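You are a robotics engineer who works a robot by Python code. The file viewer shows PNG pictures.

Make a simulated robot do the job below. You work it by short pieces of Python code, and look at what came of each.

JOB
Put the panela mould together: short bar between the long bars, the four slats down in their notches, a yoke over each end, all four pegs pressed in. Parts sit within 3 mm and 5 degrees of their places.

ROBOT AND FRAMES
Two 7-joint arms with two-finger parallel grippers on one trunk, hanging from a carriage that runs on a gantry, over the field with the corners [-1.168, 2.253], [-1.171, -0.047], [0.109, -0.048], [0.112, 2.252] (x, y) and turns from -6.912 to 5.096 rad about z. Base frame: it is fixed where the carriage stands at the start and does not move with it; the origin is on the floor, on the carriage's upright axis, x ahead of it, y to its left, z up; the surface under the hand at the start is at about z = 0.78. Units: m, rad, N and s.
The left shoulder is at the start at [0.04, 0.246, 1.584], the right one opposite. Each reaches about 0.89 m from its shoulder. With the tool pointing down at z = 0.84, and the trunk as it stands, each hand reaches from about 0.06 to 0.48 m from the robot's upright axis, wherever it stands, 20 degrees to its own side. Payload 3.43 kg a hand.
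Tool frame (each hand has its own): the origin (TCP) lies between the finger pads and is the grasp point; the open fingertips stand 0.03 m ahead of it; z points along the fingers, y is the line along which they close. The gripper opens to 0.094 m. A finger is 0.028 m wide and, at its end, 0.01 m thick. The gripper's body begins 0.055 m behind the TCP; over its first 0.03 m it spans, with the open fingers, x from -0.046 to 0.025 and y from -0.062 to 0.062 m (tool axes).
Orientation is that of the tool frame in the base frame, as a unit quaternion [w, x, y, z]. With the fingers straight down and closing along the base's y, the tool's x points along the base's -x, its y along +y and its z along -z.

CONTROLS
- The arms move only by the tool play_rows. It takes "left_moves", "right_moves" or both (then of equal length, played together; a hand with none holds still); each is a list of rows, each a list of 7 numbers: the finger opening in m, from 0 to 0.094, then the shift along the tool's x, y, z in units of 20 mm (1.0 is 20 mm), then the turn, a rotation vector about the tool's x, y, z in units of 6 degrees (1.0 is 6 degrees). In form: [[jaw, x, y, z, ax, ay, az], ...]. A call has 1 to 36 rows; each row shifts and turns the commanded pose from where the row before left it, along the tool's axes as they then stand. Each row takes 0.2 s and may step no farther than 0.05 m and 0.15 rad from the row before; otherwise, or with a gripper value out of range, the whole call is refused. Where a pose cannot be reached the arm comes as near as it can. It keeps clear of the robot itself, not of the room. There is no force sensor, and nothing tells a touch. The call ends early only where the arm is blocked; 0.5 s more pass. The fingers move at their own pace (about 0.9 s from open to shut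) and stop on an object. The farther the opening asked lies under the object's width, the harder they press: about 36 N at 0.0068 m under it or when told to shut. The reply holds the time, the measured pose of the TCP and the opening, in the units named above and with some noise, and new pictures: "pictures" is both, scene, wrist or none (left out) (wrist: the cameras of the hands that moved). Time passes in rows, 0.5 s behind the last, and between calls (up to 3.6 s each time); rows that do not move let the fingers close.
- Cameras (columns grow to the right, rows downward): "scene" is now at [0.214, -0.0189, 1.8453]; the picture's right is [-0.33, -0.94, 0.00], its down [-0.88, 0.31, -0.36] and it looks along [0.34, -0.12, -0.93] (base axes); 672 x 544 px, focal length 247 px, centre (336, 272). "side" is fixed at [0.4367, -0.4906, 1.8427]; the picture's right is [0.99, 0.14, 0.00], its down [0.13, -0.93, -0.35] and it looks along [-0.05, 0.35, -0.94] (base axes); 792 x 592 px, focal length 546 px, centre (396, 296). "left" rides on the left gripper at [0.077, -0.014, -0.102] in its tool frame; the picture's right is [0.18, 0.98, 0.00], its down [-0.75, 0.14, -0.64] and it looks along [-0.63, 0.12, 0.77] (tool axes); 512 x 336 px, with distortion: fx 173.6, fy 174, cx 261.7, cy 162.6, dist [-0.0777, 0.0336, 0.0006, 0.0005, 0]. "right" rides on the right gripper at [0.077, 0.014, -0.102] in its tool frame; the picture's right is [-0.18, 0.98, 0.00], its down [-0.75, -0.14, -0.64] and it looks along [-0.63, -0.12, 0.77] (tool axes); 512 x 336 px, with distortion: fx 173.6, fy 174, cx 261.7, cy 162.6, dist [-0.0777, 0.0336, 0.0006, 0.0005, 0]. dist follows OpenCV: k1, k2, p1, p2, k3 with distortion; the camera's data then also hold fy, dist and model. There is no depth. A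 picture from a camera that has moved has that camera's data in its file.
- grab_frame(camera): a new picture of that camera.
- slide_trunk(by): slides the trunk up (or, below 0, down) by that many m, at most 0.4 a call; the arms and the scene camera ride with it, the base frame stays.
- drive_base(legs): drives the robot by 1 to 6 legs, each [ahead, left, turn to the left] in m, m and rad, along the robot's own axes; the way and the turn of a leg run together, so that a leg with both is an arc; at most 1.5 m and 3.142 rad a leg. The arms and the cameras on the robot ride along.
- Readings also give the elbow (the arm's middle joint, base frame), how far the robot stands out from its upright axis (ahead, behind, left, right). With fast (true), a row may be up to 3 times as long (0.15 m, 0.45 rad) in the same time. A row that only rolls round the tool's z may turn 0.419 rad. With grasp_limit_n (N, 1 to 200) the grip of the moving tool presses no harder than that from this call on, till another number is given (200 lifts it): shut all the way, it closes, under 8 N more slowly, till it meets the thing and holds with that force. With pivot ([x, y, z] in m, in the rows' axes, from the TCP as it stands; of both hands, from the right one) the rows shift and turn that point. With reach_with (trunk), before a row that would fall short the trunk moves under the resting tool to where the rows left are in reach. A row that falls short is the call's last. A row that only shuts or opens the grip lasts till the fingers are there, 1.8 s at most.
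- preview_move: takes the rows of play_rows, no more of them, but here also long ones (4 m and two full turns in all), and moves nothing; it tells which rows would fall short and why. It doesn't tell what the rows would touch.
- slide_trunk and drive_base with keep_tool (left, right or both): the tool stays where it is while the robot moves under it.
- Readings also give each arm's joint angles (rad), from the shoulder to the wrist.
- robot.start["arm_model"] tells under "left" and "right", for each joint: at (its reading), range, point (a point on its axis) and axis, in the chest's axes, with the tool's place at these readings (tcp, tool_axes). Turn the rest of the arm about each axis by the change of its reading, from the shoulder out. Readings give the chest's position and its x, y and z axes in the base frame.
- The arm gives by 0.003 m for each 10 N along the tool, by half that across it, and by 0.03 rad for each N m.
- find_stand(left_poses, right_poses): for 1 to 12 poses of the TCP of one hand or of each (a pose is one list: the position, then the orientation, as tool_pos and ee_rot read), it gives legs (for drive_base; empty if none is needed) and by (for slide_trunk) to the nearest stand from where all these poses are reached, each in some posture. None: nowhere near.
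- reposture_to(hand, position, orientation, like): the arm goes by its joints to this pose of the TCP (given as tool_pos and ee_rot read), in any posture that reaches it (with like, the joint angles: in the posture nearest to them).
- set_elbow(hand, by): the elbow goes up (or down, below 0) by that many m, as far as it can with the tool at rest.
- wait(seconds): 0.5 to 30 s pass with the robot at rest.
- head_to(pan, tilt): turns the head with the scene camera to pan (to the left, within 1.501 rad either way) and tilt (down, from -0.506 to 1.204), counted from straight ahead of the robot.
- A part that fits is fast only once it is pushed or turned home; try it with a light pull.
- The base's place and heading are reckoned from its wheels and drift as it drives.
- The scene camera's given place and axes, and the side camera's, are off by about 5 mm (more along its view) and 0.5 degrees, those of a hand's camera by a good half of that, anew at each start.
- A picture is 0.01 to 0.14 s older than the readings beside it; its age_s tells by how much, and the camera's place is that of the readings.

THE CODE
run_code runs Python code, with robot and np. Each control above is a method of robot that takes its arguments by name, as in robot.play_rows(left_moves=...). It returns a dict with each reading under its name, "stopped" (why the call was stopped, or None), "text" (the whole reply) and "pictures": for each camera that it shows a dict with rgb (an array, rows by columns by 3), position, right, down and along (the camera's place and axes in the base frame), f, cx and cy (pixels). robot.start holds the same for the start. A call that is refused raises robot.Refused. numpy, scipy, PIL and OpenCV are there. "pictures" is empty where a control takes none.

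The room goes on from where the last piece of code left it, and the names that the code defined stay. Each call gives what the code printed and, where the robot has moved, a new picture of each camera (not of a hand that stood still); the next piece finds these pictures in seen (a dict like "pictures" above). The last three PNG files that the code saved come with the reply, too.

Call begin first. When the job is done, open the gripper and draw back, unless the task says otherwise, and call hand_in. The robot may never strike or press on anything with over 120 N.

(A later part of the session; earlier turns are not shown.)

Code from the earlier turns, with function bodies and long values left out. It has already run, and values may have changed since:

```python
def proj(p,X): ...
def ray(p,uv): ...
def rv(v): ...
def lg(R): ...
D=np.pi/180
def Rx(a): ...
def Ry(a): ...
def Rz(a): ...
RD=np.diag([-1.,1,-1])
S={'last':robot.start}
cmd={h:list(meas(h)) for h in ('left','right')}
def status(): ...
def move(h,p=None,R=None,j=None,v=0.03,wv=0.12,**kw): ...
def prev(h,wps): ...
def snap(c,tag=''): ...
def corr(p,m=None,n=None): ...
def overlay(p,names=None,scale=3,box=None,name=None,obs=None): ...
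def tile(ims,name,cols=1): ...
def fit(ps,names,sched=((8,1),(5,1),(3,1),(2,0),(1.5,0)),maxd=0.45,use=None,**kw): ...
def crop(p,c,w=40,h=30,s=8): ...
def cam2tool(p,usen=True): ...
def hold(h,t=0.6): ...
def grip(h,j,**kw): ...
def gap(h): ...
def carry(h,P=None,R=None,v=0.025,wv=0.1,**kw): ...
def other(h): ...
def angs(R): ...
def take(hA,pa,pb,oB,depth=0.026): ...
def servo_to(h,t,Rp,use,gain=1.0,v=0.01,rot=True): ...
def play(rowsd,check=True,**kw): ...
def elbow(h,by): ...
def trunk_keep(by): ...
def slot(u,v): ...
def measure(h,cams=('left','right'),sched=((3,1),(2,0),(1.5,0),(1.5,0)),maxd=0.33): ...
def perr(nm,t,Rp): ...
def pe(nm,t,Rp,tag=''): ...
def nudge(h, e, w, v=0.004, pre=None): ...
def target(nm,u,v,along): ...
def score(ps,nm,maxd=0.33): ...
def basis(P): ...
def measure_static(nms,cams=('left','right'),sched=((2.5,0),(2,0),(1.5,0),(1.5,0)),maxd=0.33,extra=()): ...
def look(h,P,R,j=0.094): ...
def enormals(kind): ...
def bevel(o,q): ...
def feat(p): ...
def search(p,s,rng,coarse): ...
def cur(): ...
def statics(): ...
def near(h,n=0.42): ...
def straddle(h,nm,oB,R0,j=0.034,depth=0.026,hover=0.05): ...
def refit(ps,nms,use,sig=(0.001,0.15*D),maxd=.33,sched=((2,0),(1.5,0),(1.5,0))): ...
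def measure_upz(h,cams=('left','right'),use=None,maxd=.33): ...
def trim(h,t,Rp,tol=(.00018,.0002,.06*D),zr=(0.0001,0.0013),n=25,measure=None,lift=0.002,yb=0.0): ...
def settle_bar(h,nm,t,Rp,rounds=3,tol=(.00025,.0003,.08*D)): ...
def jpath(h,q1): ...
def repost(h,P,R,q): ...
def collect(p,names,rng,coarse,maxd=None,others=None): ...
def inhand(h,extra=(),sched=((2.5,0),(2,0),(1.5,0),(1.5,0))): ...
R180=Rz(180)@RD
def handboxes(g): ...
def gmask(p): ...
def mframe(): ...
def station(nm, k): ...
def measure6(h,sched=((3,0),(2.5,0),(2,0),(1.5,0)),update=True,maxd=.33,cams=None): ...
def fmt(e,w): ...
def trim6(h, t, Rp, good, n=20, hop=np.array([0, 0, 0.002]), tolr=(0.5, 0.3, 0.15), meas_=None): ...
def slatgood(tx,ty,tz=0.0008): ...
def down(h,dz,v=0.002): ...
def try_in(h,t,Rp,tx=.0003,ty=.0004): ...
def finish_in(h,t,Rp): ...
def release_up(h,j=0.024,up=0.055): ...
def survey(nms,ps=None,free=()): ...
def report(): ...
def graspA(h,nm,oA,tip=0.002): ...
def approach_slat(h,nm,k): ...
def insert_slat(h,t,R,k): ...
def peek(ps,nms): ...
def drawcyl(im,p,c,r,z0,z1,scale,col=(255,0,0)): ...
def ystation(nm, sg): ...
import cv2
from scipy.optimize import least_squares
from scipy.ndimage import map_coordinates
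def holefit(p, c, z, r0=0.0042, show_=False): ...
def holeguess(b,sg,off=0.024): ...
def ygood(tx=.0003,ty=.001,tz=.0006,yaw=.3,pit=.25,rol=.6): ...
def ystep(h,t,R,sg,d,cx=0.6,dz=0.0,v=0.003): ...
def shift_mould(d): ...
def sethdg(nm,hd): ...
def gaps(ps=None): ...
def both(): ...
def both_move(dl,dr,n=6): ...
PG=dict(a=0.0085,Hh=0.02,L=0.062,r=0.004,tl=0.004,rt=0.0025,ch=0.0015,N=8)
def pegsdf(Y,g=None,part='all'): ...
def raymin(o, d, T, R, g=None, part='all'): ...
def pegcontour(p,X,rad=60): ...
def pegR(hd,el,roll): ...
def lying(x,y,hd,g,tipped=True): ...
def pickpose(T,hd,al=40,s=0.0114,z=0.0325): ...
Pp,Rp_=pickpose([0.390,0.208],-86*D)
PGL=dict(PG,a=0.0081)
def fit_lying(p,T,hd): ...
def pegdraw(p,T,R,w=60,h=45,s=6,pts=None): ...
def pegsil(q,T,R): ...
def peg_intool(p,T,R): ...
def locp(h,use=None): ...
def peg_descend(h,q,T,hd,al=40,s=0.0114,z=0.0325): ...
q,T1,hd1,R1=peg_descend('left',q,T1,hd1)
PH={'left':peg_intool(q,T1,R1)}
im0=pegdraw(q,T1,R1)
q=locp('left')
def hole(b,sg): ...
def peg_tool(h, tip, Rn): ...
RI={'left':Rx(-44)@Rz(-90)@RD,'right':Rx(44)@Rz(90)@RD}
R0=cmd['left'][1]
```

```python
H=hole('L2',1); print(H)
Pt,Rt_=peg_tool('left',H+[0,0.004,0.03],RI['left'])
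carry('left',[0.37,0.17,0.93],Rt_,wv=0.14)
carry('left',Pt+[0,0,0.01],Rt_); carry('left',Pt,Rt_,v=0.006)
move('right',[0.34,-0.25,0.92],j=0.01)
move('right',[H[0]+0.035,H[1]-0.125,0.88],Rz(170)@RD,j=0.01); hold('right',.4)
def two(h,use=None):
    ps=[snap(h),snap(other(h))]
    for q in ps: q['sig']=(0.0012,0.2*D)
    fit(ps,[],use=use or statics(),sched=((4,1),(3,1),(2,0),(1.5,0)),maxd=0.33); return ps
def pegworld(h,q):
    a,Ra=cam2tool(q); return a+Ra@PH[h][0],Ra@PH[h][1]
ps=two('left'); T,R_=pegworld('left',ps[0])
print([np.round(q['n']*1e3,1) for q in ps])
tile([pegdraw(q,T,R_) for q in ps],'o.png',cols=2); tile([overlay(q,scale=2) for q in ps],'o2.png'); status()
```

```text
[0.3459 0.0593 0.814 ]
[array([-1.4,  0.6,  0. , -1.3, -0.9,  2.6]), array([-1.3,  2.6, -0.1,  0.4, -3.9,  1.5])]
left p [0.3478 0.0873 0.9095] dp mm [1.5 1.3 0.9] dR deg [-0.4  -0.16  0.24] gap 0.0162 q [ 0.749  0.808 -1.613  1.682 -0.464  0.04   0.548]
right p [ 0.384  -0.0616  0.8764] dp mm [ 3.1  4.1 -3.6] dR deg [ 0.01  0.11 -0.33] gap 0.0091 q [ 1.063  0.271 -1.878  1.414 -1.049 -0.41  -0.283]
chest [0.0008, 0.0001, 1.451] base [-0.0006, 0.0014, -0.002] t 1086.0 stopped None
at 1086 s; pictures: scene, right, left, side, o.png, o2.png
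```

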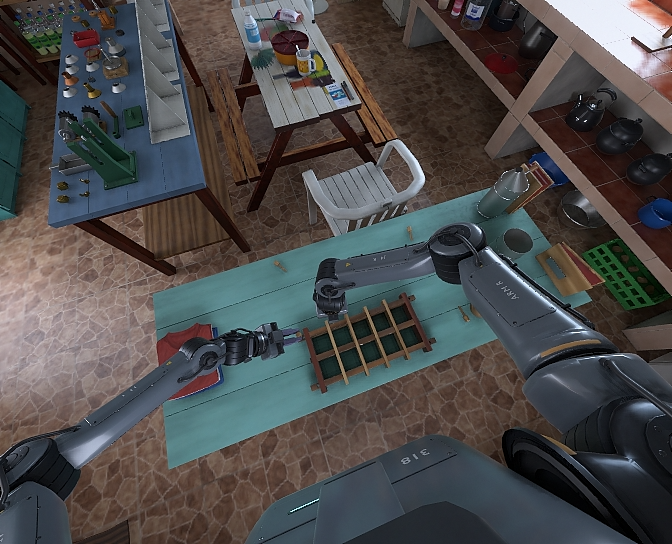

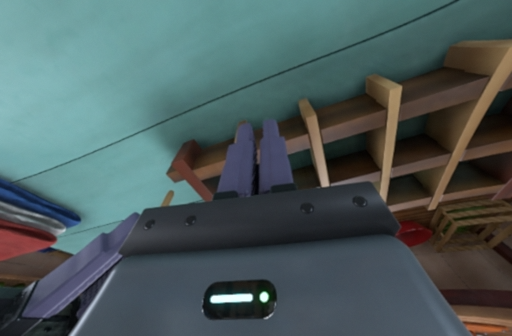

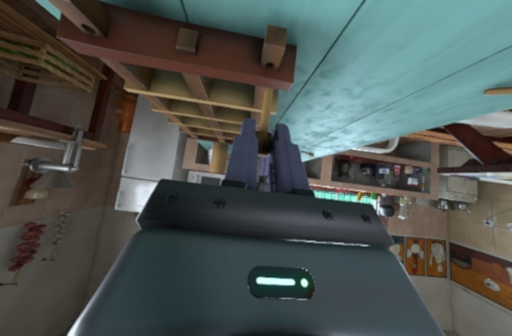

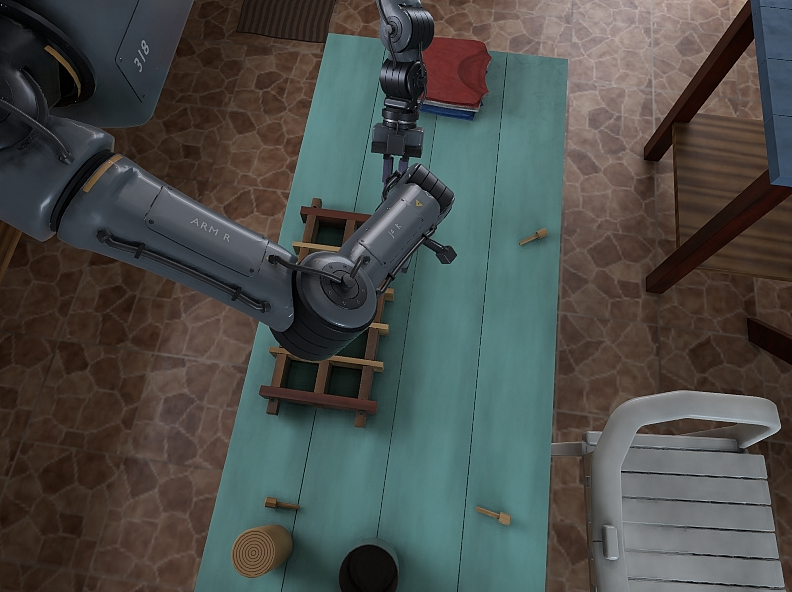

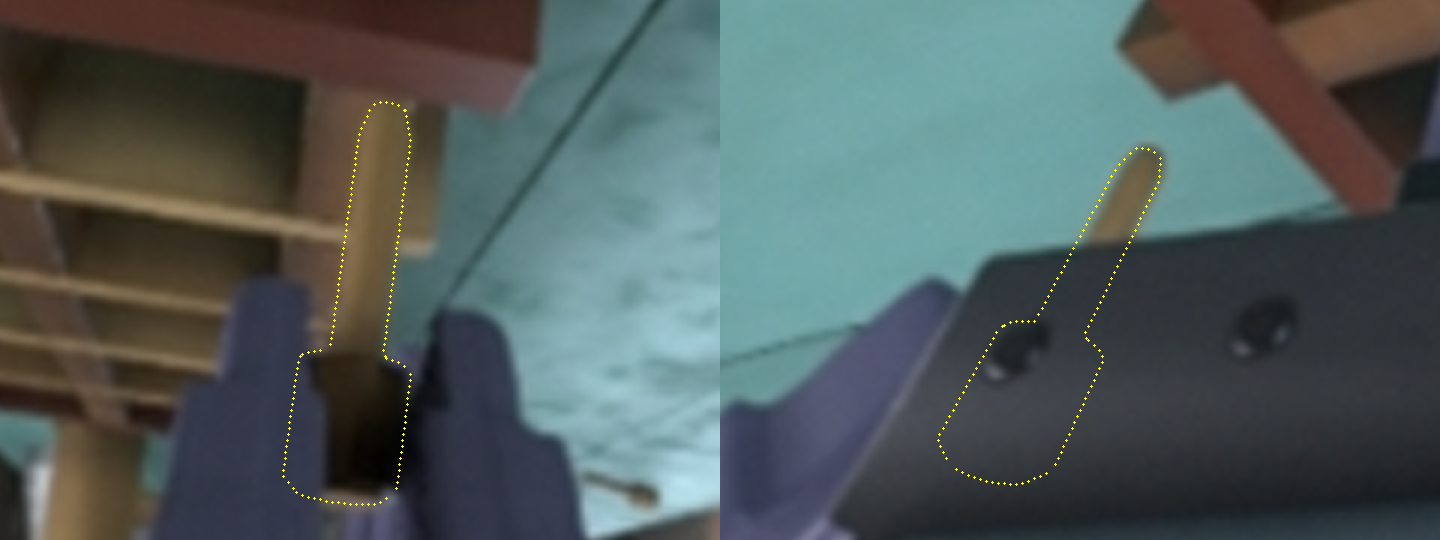

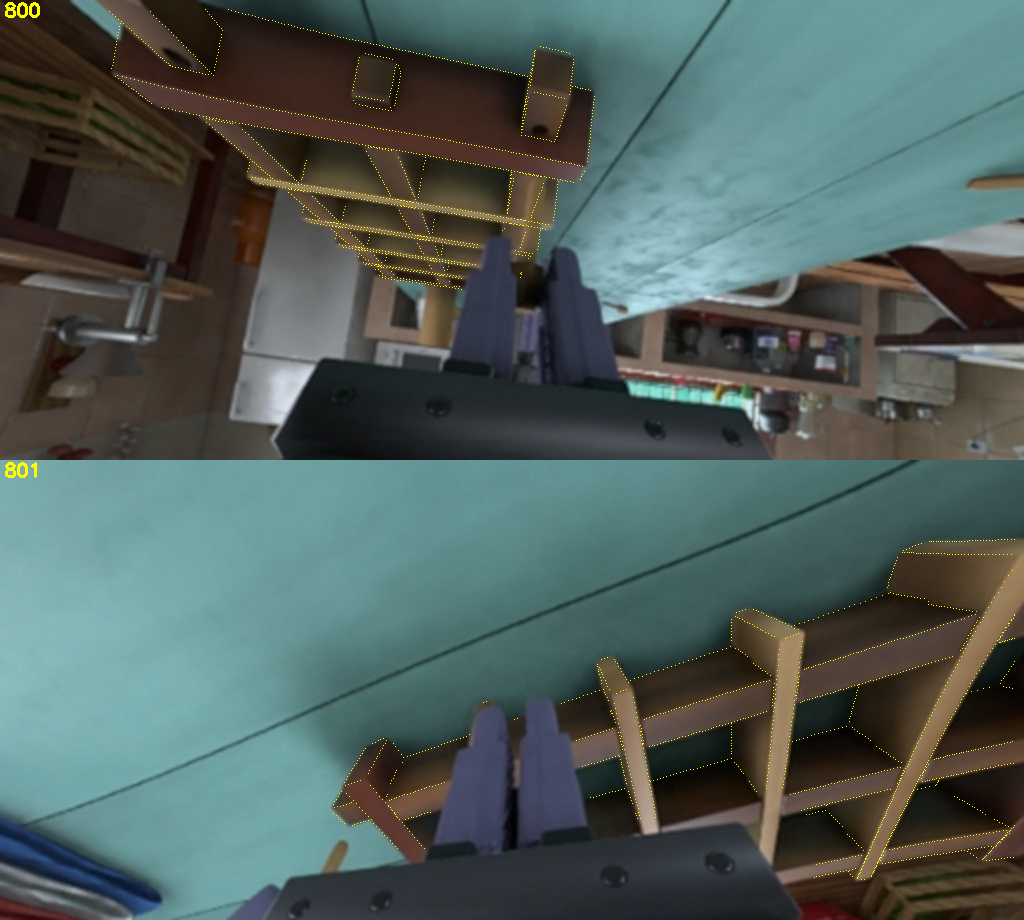

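```python
def purple(c): return (c[...,2]>c[...,1]*1.12)&(c[...,2]>c[...,0]*1.1)
def pegedges(p,T,R,rng=2.5,zmin=None,hmin=0.002):
    q=corr(p); P_,N_,K=pegsil(q,T,R); k=K>hmin; P_,N_=P_[k],N_[k]; im=p['rgb'].astype(float)
    ss=np.arange(-rng-1.5,rng+1.51,0.25); U=P_[:,None]+N_[:,None]*ss[None,:,None]
    C=np.stack([map_coordinates(im[...,c],[U[...,1],U[...,0]],order=1,mode='nearest') for c in range(3)],-1)
    G=np.linalg.norm(C[:,6:]-C[:,:-6],axis=-1); s2=ss[3:-3]; Gw=G*np.exp(-.5*(s2/(rng*.8))**2); out=[]
    for i in range(len(P_)):
        j=np.argmax(Gw[i])
        while 0<j<len(s2)-1 and G[i,j+1]>G[i,j]: j+=1
        while 0<j<len(s2)-1 and G[i,j-1]>G[i,j]: j-=1
        if j<2 or j>len(s2)-3 or G[i,j]<14: continue
        ci=C[i,max(j+3-6,0)]; co=C[i,min(j+3+6,len(ss)-1)]
        if purple(ci) or purple(co) or not (ci[0]>ci[2]*1.15 and ci[0]>ci[1]*1.02 and ci[0]>45): continue
        w=np.clip(G[i,max(j-4,0):j+5]-.6*G[i,j],0,None); s=(w*s2[max(j-4,0):j+5]).sum()/w.sum()
        out.append([*(P_[i]+N_[i]*s),min(1,G[i,j]/50)])
    out=np.array(out).reshape(-1,3)
    if zmin is not None and len(out):
        d=ray(q,out[:,:2]); o=np.array(q['position']); z=R[:,2]
        # height of the nearest point of the axis
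        b=d@z; w0=o-T; u=((w0@z)-b*(d@w0))/(1-b*b); out=out[(T[2]+u*z[2])>zmin]
    return out
def pegfit(ps,T,R,sp=0.0015,sa=2.0,zmin=None,sched=(3,2,1.5)):
    T0,R0=T.copy(),R.copy(); x=np.zeros(5); L=PG['L']
    def pose(x):
        Rn=rv(R0@np.r_[x[3:],0])@R0; tip=T0+R0[:,2]*L+x[:3]; return tip-Rn[:,2]*L,Rn
    for rng in sched:
        T,R=pose(x); E=[pegedges(p,T,R,rng,zmin[i] if isinstance(zmin,(list,tuple)) else zmin) for i,p in enumerate(ps)]
        O=[(np.array(corr(p)['position']),ray(corr(p),e[:,:2]),e[:,2]) for p,e in zip(ps,E) if len(e)]
        def res(x):
            T,R=pose(x); return np.concatenate([raymin(o,d,T,R,part='shank')*w/0.0003 for o,d,w in O]+[x[:3]/sp,x[3:]/(sa*D)])
        s=least_squares(res,x,loss='soft_l1',x_scale=[.001]*3+[.02]*2,max_nfev=8); x=s.x
    T,R=pose(x); S['pegE']=E; S['pegx']=np.r_[x[:3]*1e3,x[3:]/D].round(2); S['pegn']=[len(e) for e in E]
    return T,R
def pegerr(T,R,H):
    tip=T+R[:,2]*PG['L']; return tip-H,np.array([R[0,2],R[1,2]])/D
move('right',[H[0]+0.022,H[1]-0.125,0.88],Ry(28)@R180); hold('right',.4)
ps=two('left'); T,R_=pegworld('left',ps[0]); T,R_=pegfit(ps,T,R_); print(S['pegx'],S['pegn'],pegerr(T,R_,H))
tile([pegdraw(q,T,R_,pts=e[:,:2]) for q,e in zip(ps,S['pegE'])],'o.png',cols=2)
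for q in ps[:1]:
    o=holefit(q,H,H[2]); print('hole',None if o is None else ((o[0]-H[:2])*1e3,o[1:]))
```

```text
[ 0.28 -0.9  -0.55  0.48  0.06] [67, 74] (array([0.0017, 0.0048, 0.0294]), array([ 0.7187, -0.4421]))
hole (array([-0.0526,  0.6175]), (np.float64(0.003796051304737398), np.float64(0.0003193131430034799), 36))
at 1088 s; pictures: scene, right, side, o.png
```

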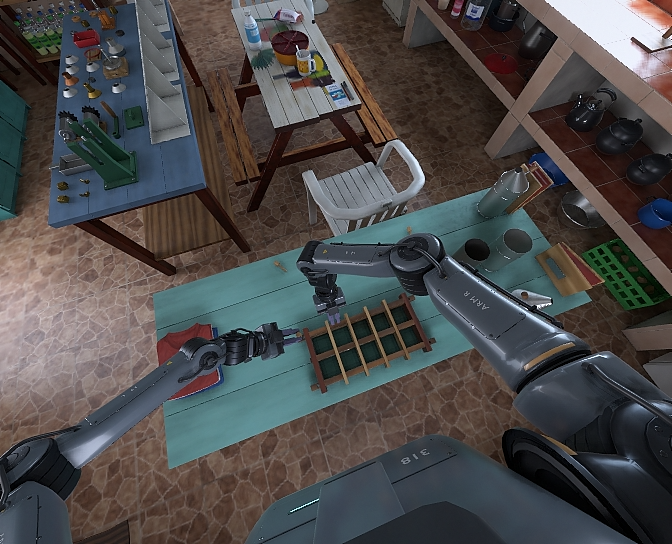

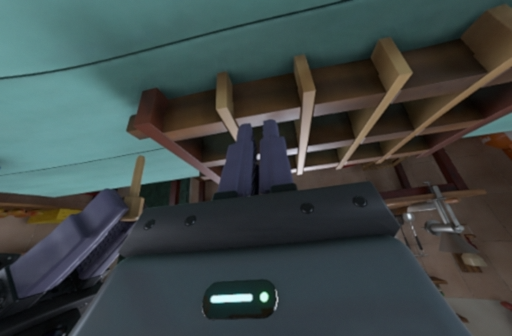

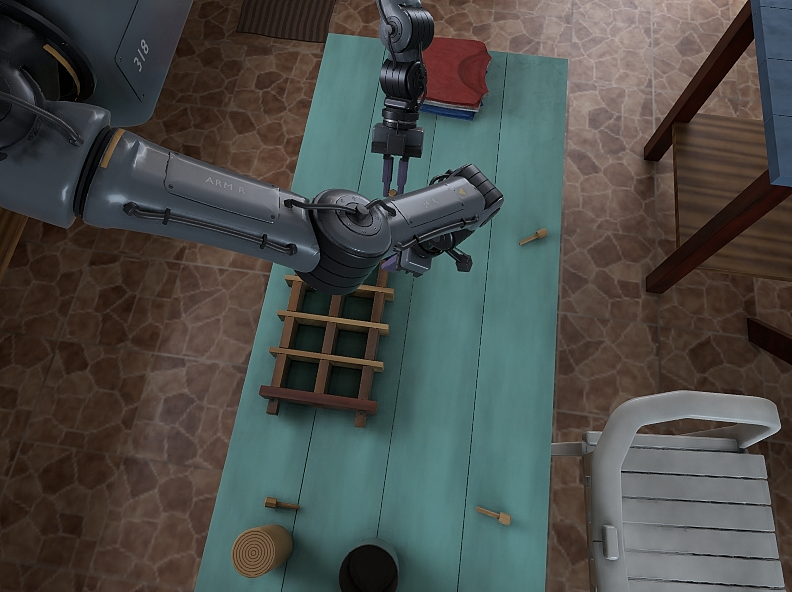

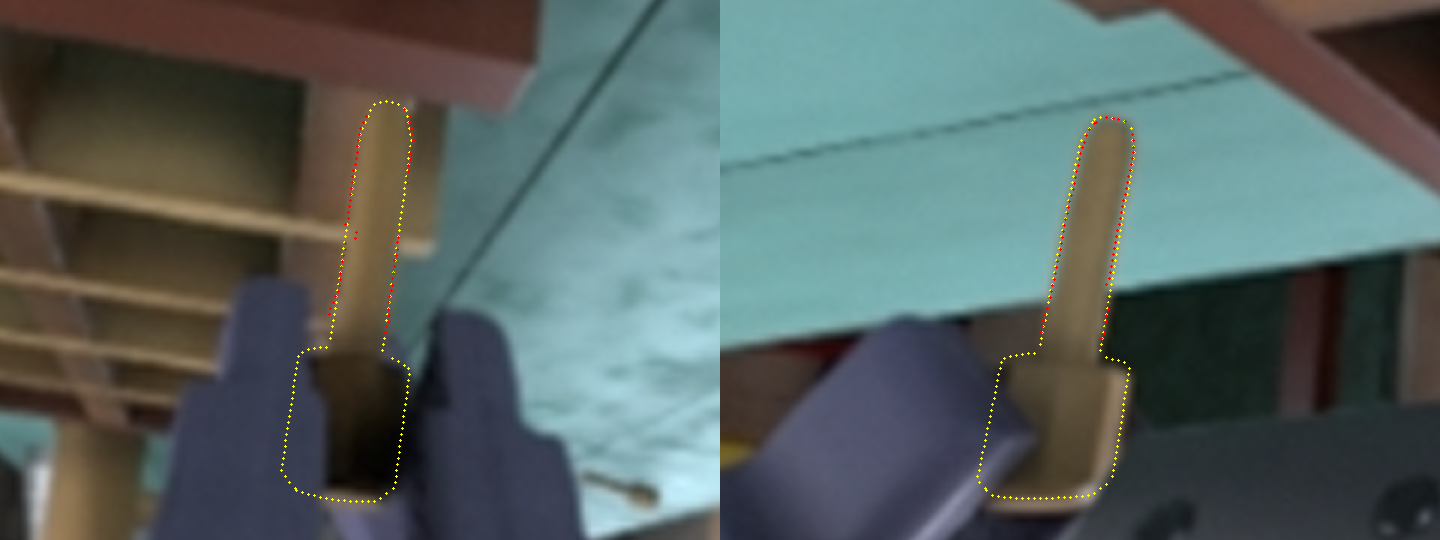

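```python
PH['left']=peg_intool(ps[0],T,R_); print(PH['left'][0]*1e3, PH['left'][1][:,2])
def peg_meas(h,H,upd=0.0,sp=0.001,sa=1.5,tag=''):
    ps=two(h); T,R_=pegworld(h,ps[0]); T,R_=pegfit(ps,T,R_,sp=sp,sa=sa,zmin=[H[2]+0.002,0.839],sched=(2.5,1.5))
    e,a=pegerr(T,R_,H); print(tag,'tip',np.round(e*1e3,2),'lean',np.round(a,2),'vs grip',S['pegx'],S['pegn'],'gap %.1f'%(gap(h)*1e3))
    if upd: PH[h]=peg_intool(ps[0],T,R_)
    S['pps']=ps; S['pT']=(T,R_); return e,a,T,R_
def peg_corr(h,e,R_,T,want,rot=True,v=0.004,g=1.0):
    tip=T+R_[:,2]*PG['L']; w=np.cross(R_[:,2],[0,0,-1.]) if rot else np.zeros(3); Q=rv(w)
    a,Ra=cam2tool(S['pps'][0]); move(h,cmd[h][0]+(Q@(a-tip)-(a-tip))+g*(np.array(want)-e),Q@cmd[h][1],v=v); hold(h,.4)
def pegshow(name='o.png'):
    T,R_=S['pT']; tile([pegdraw(q,T,R_,pts=e[:,:2]) for q,e in zip(S['pps'],S['pegE'])],name,cols=2)
H=hole('L2',1)+[0,0.0002,0]
e,a,T,R_=peg_meas('left',H)
peg_corr('left',e,R_,T,[0,0.001,0.015]); e,a,T,R_=peg_meas('left',H)
peg_corr('left',e,R_,T,[0,0.0004,0.003],rot=np.abs(a).max()>.5,v=0.003); e,a,T,R_=peg_meas('left',H)
pegshow()
```

```text
[-14.2366  -0.69    19.1299] [0.6924 0.0084 0.7215]
 tip [ 1.71  4.57 29.38] lean [ 0.68 -0.44] vs grip [-0.03  0.01  0.   -0.02 -0.01] [67, 74] gap 16.2
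 tip [-0.21  1.68 14.94] lean [-0.27 -0.23] vs grip [-0.06  0.02 -0.38 -0.24  0.46] [62, 48] gap 16.2
 tip [0.5  0.02 1.79] lean [-0.19  0.42] vs grip [-0.04  0.53 -0.61 -0.2  -0.2 ] [63, 22] gap 16.2
at 1091 s; pictures: scene, left, side, o.png
```

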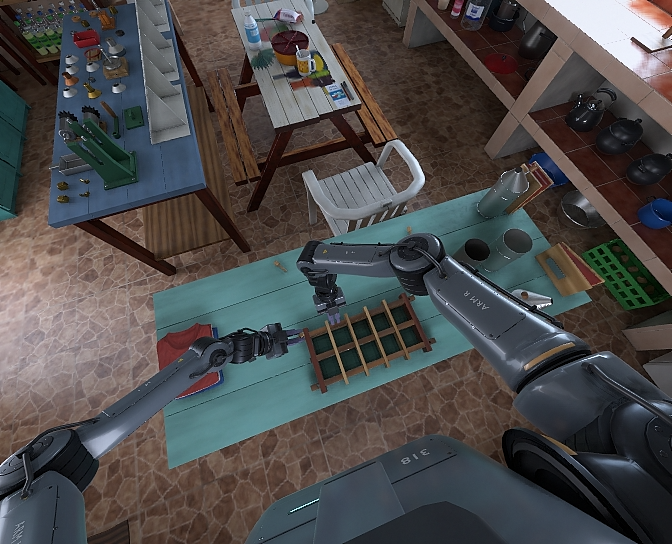

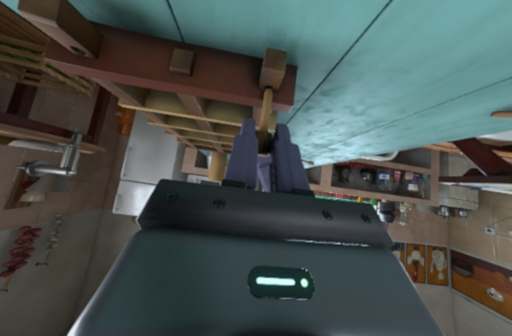

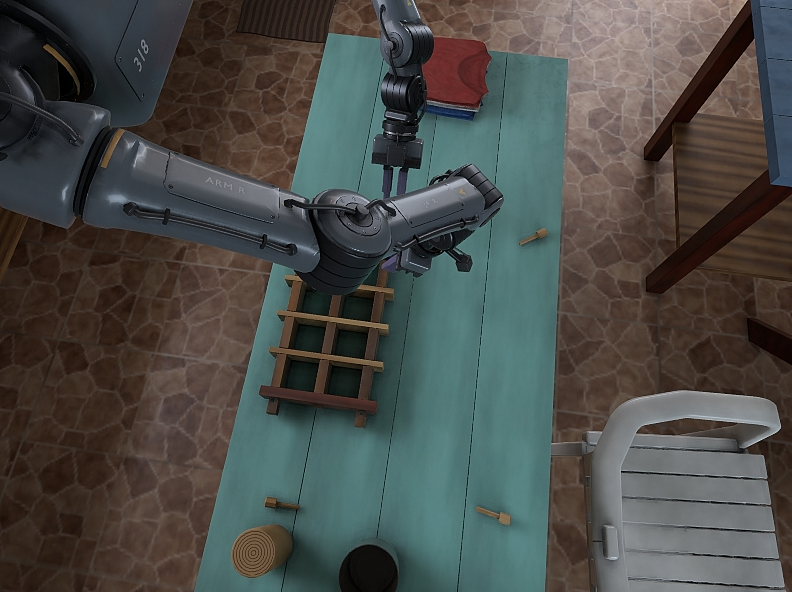

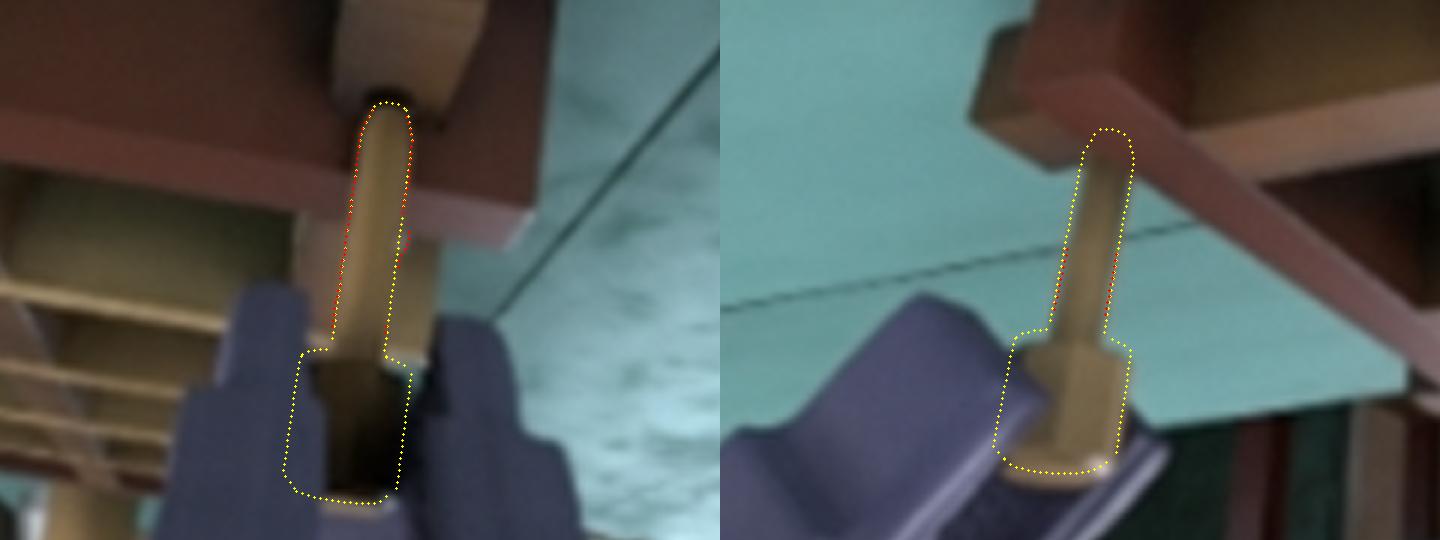

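```python
move('left',cmd['left'][0]+[-0.0004,0,-0.007],v=0.002); hold('left',.4)
e,a,T,R_=peg_meas('left',H); pegshow()
a_,Ra=cam2tool(S['pps'][0]); print('tcp-cmd',(a_-cmd['left'][0])*1e3)
```

```text
tip [-0.15  0.09 -4.34] lean [-0.03 -0.  ] vs grip [-0.02  0.71  0.    0.02  0.32] [48, 11] gap 16.2
tcp-cmd [ 1.082   1.3877 -0.4865]
at 1093 s; pictures: scene, left, side, o.png
```

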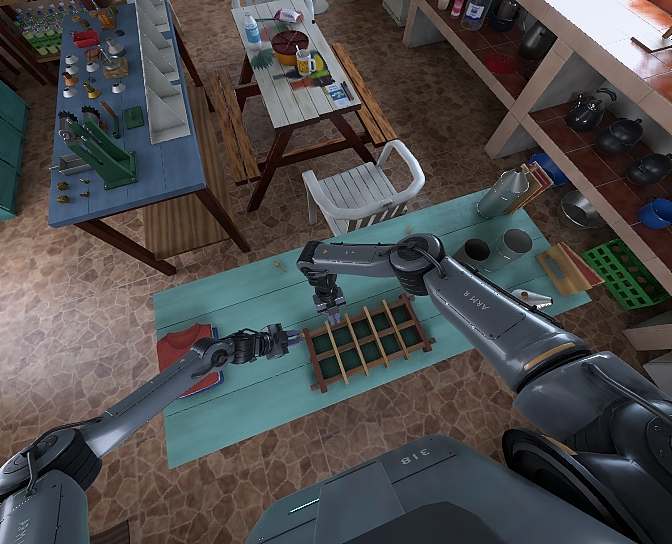

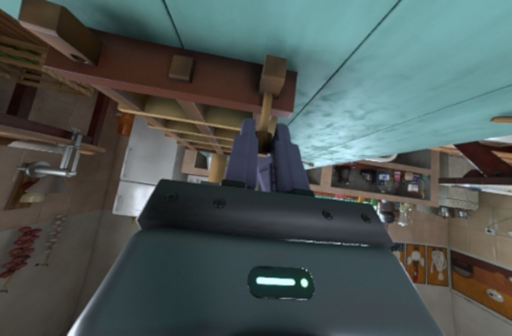

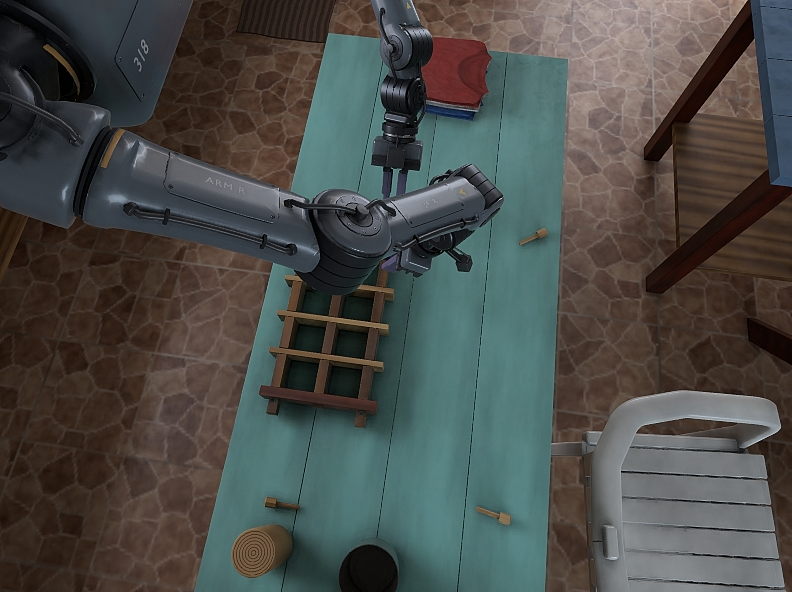

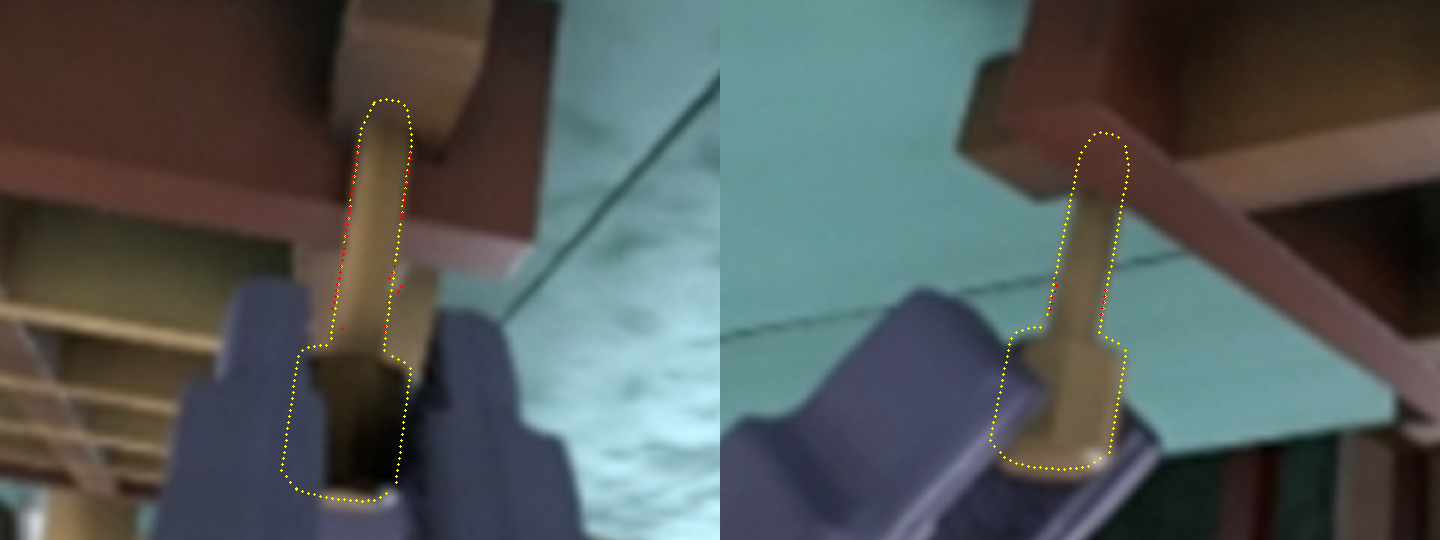

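```python
def peg_push(h,H,zend=-0.031,step=0.004,maxlag=0.003,lag0=None):
    a_,Ra=cam2tool(S['pps'][0]); lag0=(a_-cmd[h][0]) if lag0 is None else lag0; S['lag0']=lag0
    e,a=pegerr(*S['pT'],H)
    while e[2]>zend:
        move(h,cmd[h][0]-[0,0,min(step,e[2]-zend+0.001)],v=0.002); hold(h,.4)
        ps=two(h); T,R_=pegworld(h,ps[0]); T,R_=pegfit(ps,T,R_,sp=0.0007,sa=1.5,zmin=[H[2]+0.003,0.832],sched=(2.5,1.5)); S['pps']=ps; S['pT']=(T,R_)
        e,a=pegerr(T,R_,H); a_,Ra=cam2tool(ps[0]); lag=a_-cmd[h][0]-lag0
        print('tip',np.round(e*1e3,1),'lean',np.round(a,1),'vs grip',S['pegx'],'lag',np.round(lag*1e3,1),'obs n',np.round(ps[1]['n'][:3]*1e3,1),'gap %.1f'%(gap(h)*1e3))
        if lag[2]>maxlag or np.abs(a).max()>2.5: break
    return e,lag
e,lag=peg_push('left',H); pegshow()
```

```text
tip [-0.2 -0.1 -8.1] lean [ 0.2 -0.6] vs grip [ 0.08  0.43 -0.    0.29  0.91] lag [-0.2  0.1  0.3] obs n [-1.3  1.7  0.1] gap 16.2
tip [ -0.2  -0.2 -12.7] lean [ 0.3 -0.1] vs grip [0.21 0.2  0.   0.34 0.2 ] lag [-0.1  0.5 -0.4] obs n [-1.3  1.7  0.2] gap 16.2
tip [  0.3  -0.3 -17.4] lean [-0.  -0.2] vs grip [ 0.11  0.26 -0.    0.12  0.46] lag [ 0.5  0.1 -1. ] obs n [-1.3  1.8  0.1] gap 16.2
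tip [ -0.1  -0.2 -20.4] lean [ 0.2 -0.4] vs grip [ 0.16  0.25 -0.    0.2   0.53] lag [-0.1  0.4 -0.2] obs n [-1.3  1.7  0.2] gap 16.2
tip [ -0.4   0.  -24.4] lean [-0.1 -1.1] vs grip [ 0.01  0.47 -0.01 -0.06  1.38] lag [-0.3  0.2 -0.1] obs n [-1.3  1.7  0.2] gap 16.2
tip [ -0.5  -0.5 -27.9] lean [-0.2 -0.6] vs grip [ 0.01  0.32 -0.   -0.13  0.93] lag [-0.3 -0.2  0.5] obs n [-1.3  1.7  0.2] gap 16.2
tip [  0.1  -0.6 -29.7] lean [-0.1 -0.5] vs grip [ 0.06  0.23 -0.   -0.11  0.65] lag [ 0.3 -0.   2.5] obs n [-0.8  2.6  0.6] gap 16.2
tip [  0.1  -0.6 -29.5] lean [-0.  -1.1] vs grip [-0.    0.26 -0.   -0.13  0.78] lag [0.2 0.5 4.9] obs n [-0.7  2.6  0.7] gap 16.2
at 1104 s; pictures: scene, left, side, o.png
```

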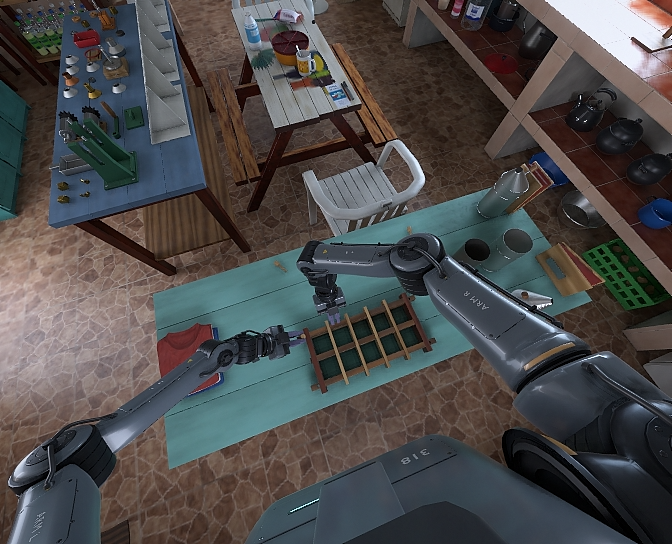

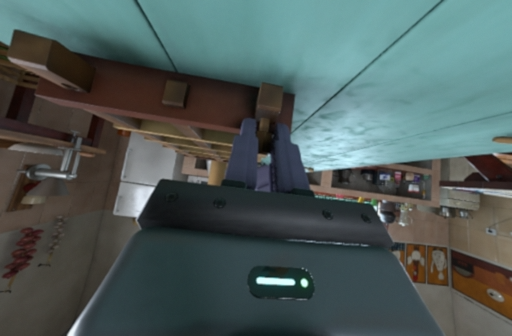

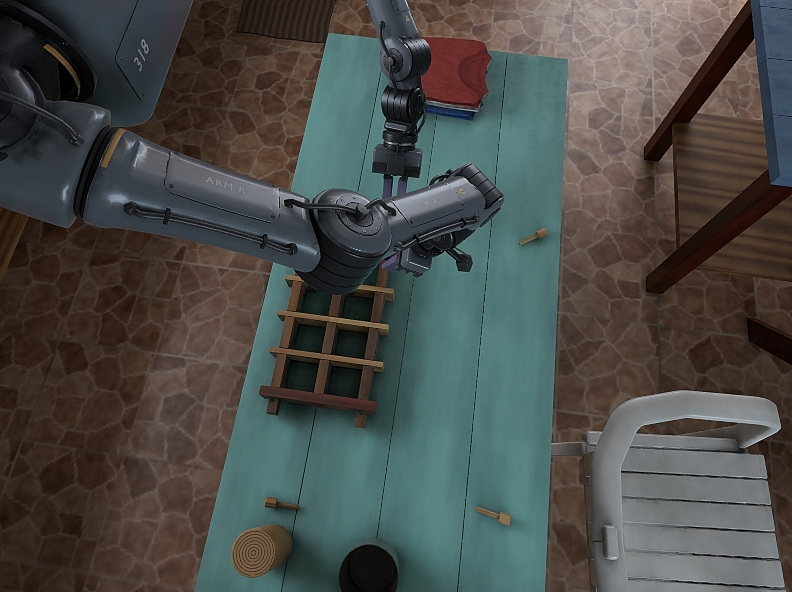

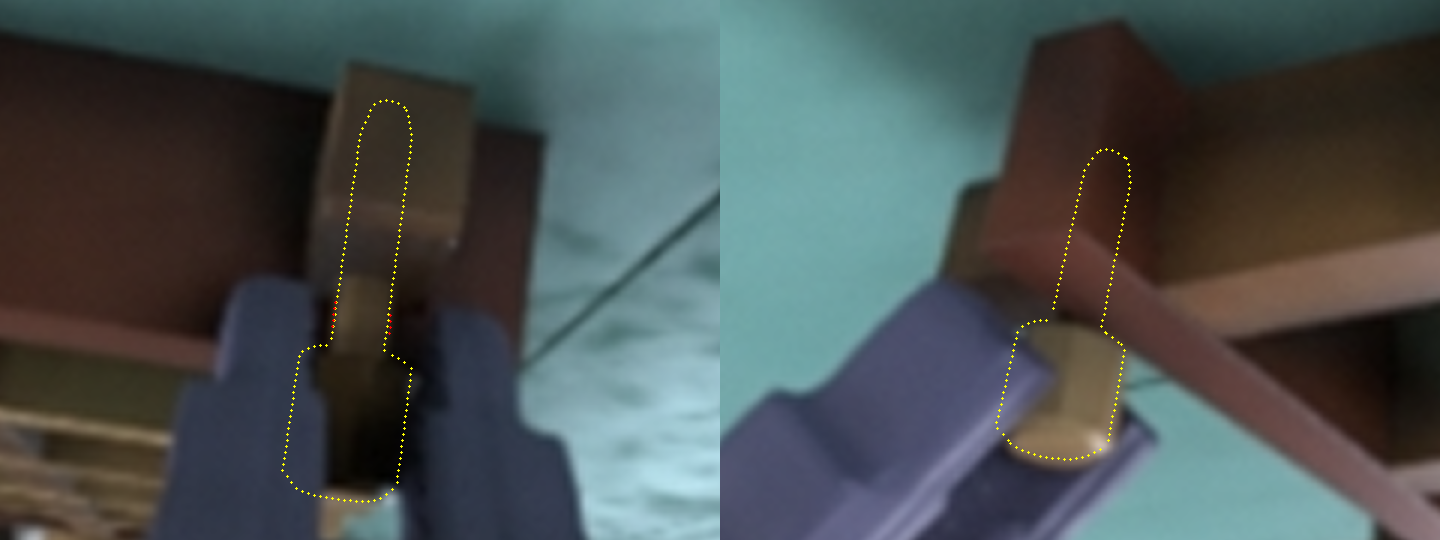

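```python
def peg_release(h,lag):
    move(h,cmd[h][0]+[0,0,max(lag[2]-0.0005,0)],v=0.002); hold(h,.4); grip(h,0.036); hold(h,.4)
    q=locp(h); move(h,cmd[h][0]-cmd[h][1][:,2]*0.045,v=0.012); hold(h,.4); return q
q=peg_release('left',lag)
move('right',[0.40,-0.10,0.93],R180)
# low side view along the yoke
move('right',[0.47,-0.02,0.93],Ry(40)@R180,j=0.094)
q=look('right',[0.405,H[1]+0.012,0.862],Ry(48)@R180,j=0.094); fit([q],[],use=statics(),sched=((4,1),(3,1),(2,0),(1.5,0)),maxd=0.33)
T,R_=S['pT']; tile([pegdraw(q,T,R_,s=8),crop(q,proj(corr(q),(T+R_[:,2]*.03)[None])[0],w=60,h=45,s=8)],'o.png',cols=2)
```

```text
Traceback (most recent call last):
  File "code134", line 7, in <module>
    move('right',[0.47,-0.02,0.93],Ry(40)@R180,j=0.094)
    ~~~~^^^^^^^^^^^^^^^^^^^^^^^^^^^^^^^^^^^^^^^^^^^^^^^
  File "code4", line 55, in move
    return play({h:mkrows(*cmd[h],[(p,R,j)],j,v,wv)},**kw)
  File "code34", line 8, in play
    if 'every row is in reach' not in t: raise RuntimeError('preview: '+t)
                                         ^^^^^^^^^^^^^^^^^^^^^^^^^^^^^^^^^
RuntimeError: preview: right hand would fall short: row 5, 6 (row 5: the arm can't take that pose from this posture; short by 0.014 m and 0.087 rad; the last pose is in reach with the trunk moved by -0.05 m; with reach_with the robot looks for a place from which the rows are in reach)
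at 1110 s; pictures: scene, right, left, side
```

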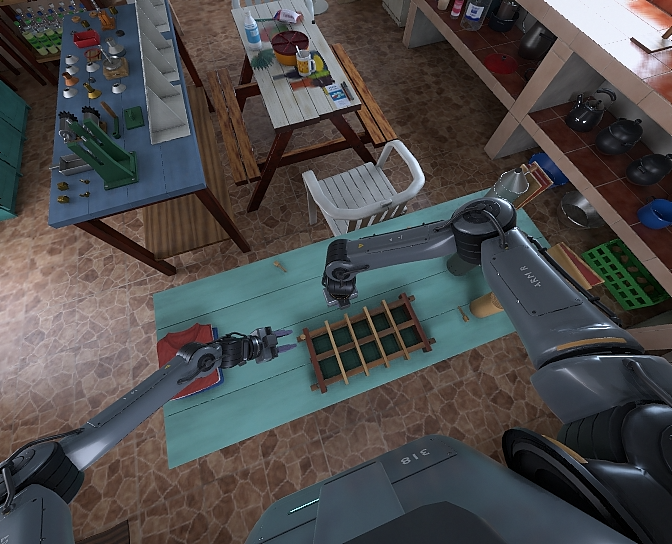

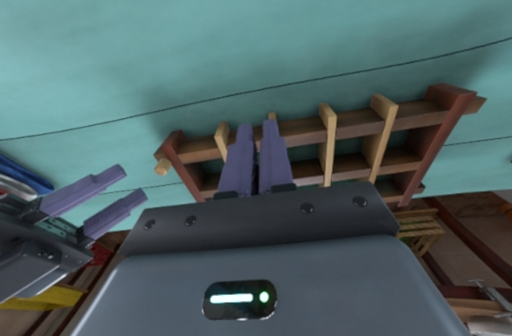

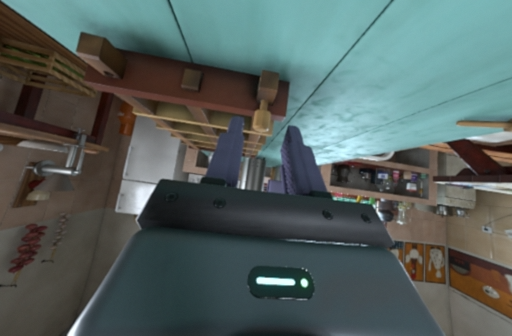

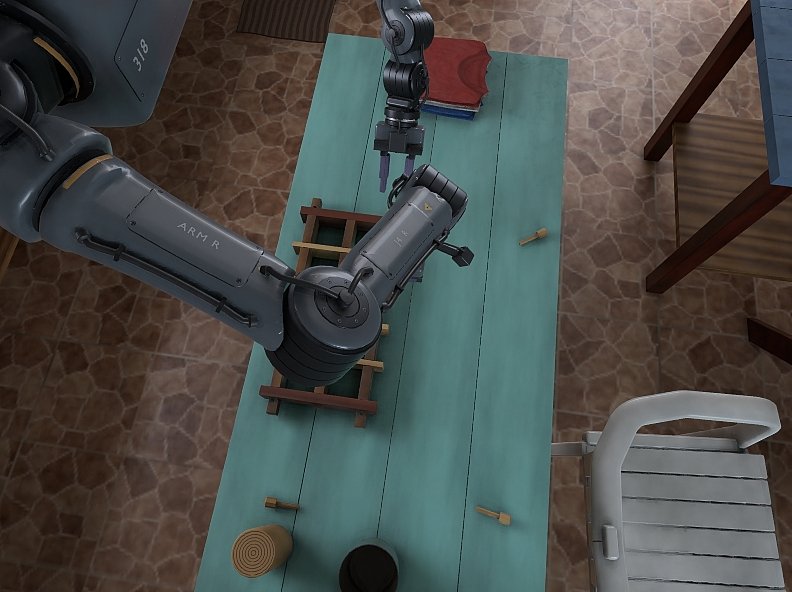

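```python
def lowpose(H,az,dist=0.065,z=0.845,tilt=48):
    d=np.array([np.cos(az*D),np.sin(az*D),0]); a=tilt*D; up=np.array([0,0,1.])
    zz=-d*np.sin(a)-up*np.cos(a); xx=d*np.cos(a)-up*np.sin(a)
    return np.array([H[0],H[1],z])+d*dist,np.c_[xx,np.cross(zz,xx),zz]
def lookloc(h,P,R,j=0.094):
    q=look(h,P,R,j=j); fit([q],[],use=statics(),sched=((4,1),(3,1),(2,0),(1.5,0)),maxd=0.33); return q
move('left',cmd['left'][0]+[0,0.02,0],j=0.094)
LV=[lookloc('left',*lowpose(H,90))]
P_,Rr=lowpose(H,45); o=prev('left',[(P_,Rr)]); print(o)
if 'every' in o: LV.append(lookloc('left',P_,Rr))
T,R_=S['pT']
tile([f for q in LV for f in (pegdraw(q,T,R_,w=45,h=40,s=8),crop(q,proj(corr(q),(T+R_[:,2]*.0337)[None])[0],w=45,h=40,s=8))],'o.png',cols=2)
```

```text
every row is in reach
at 1115 s; pictures: scene, left, side, o.png
```

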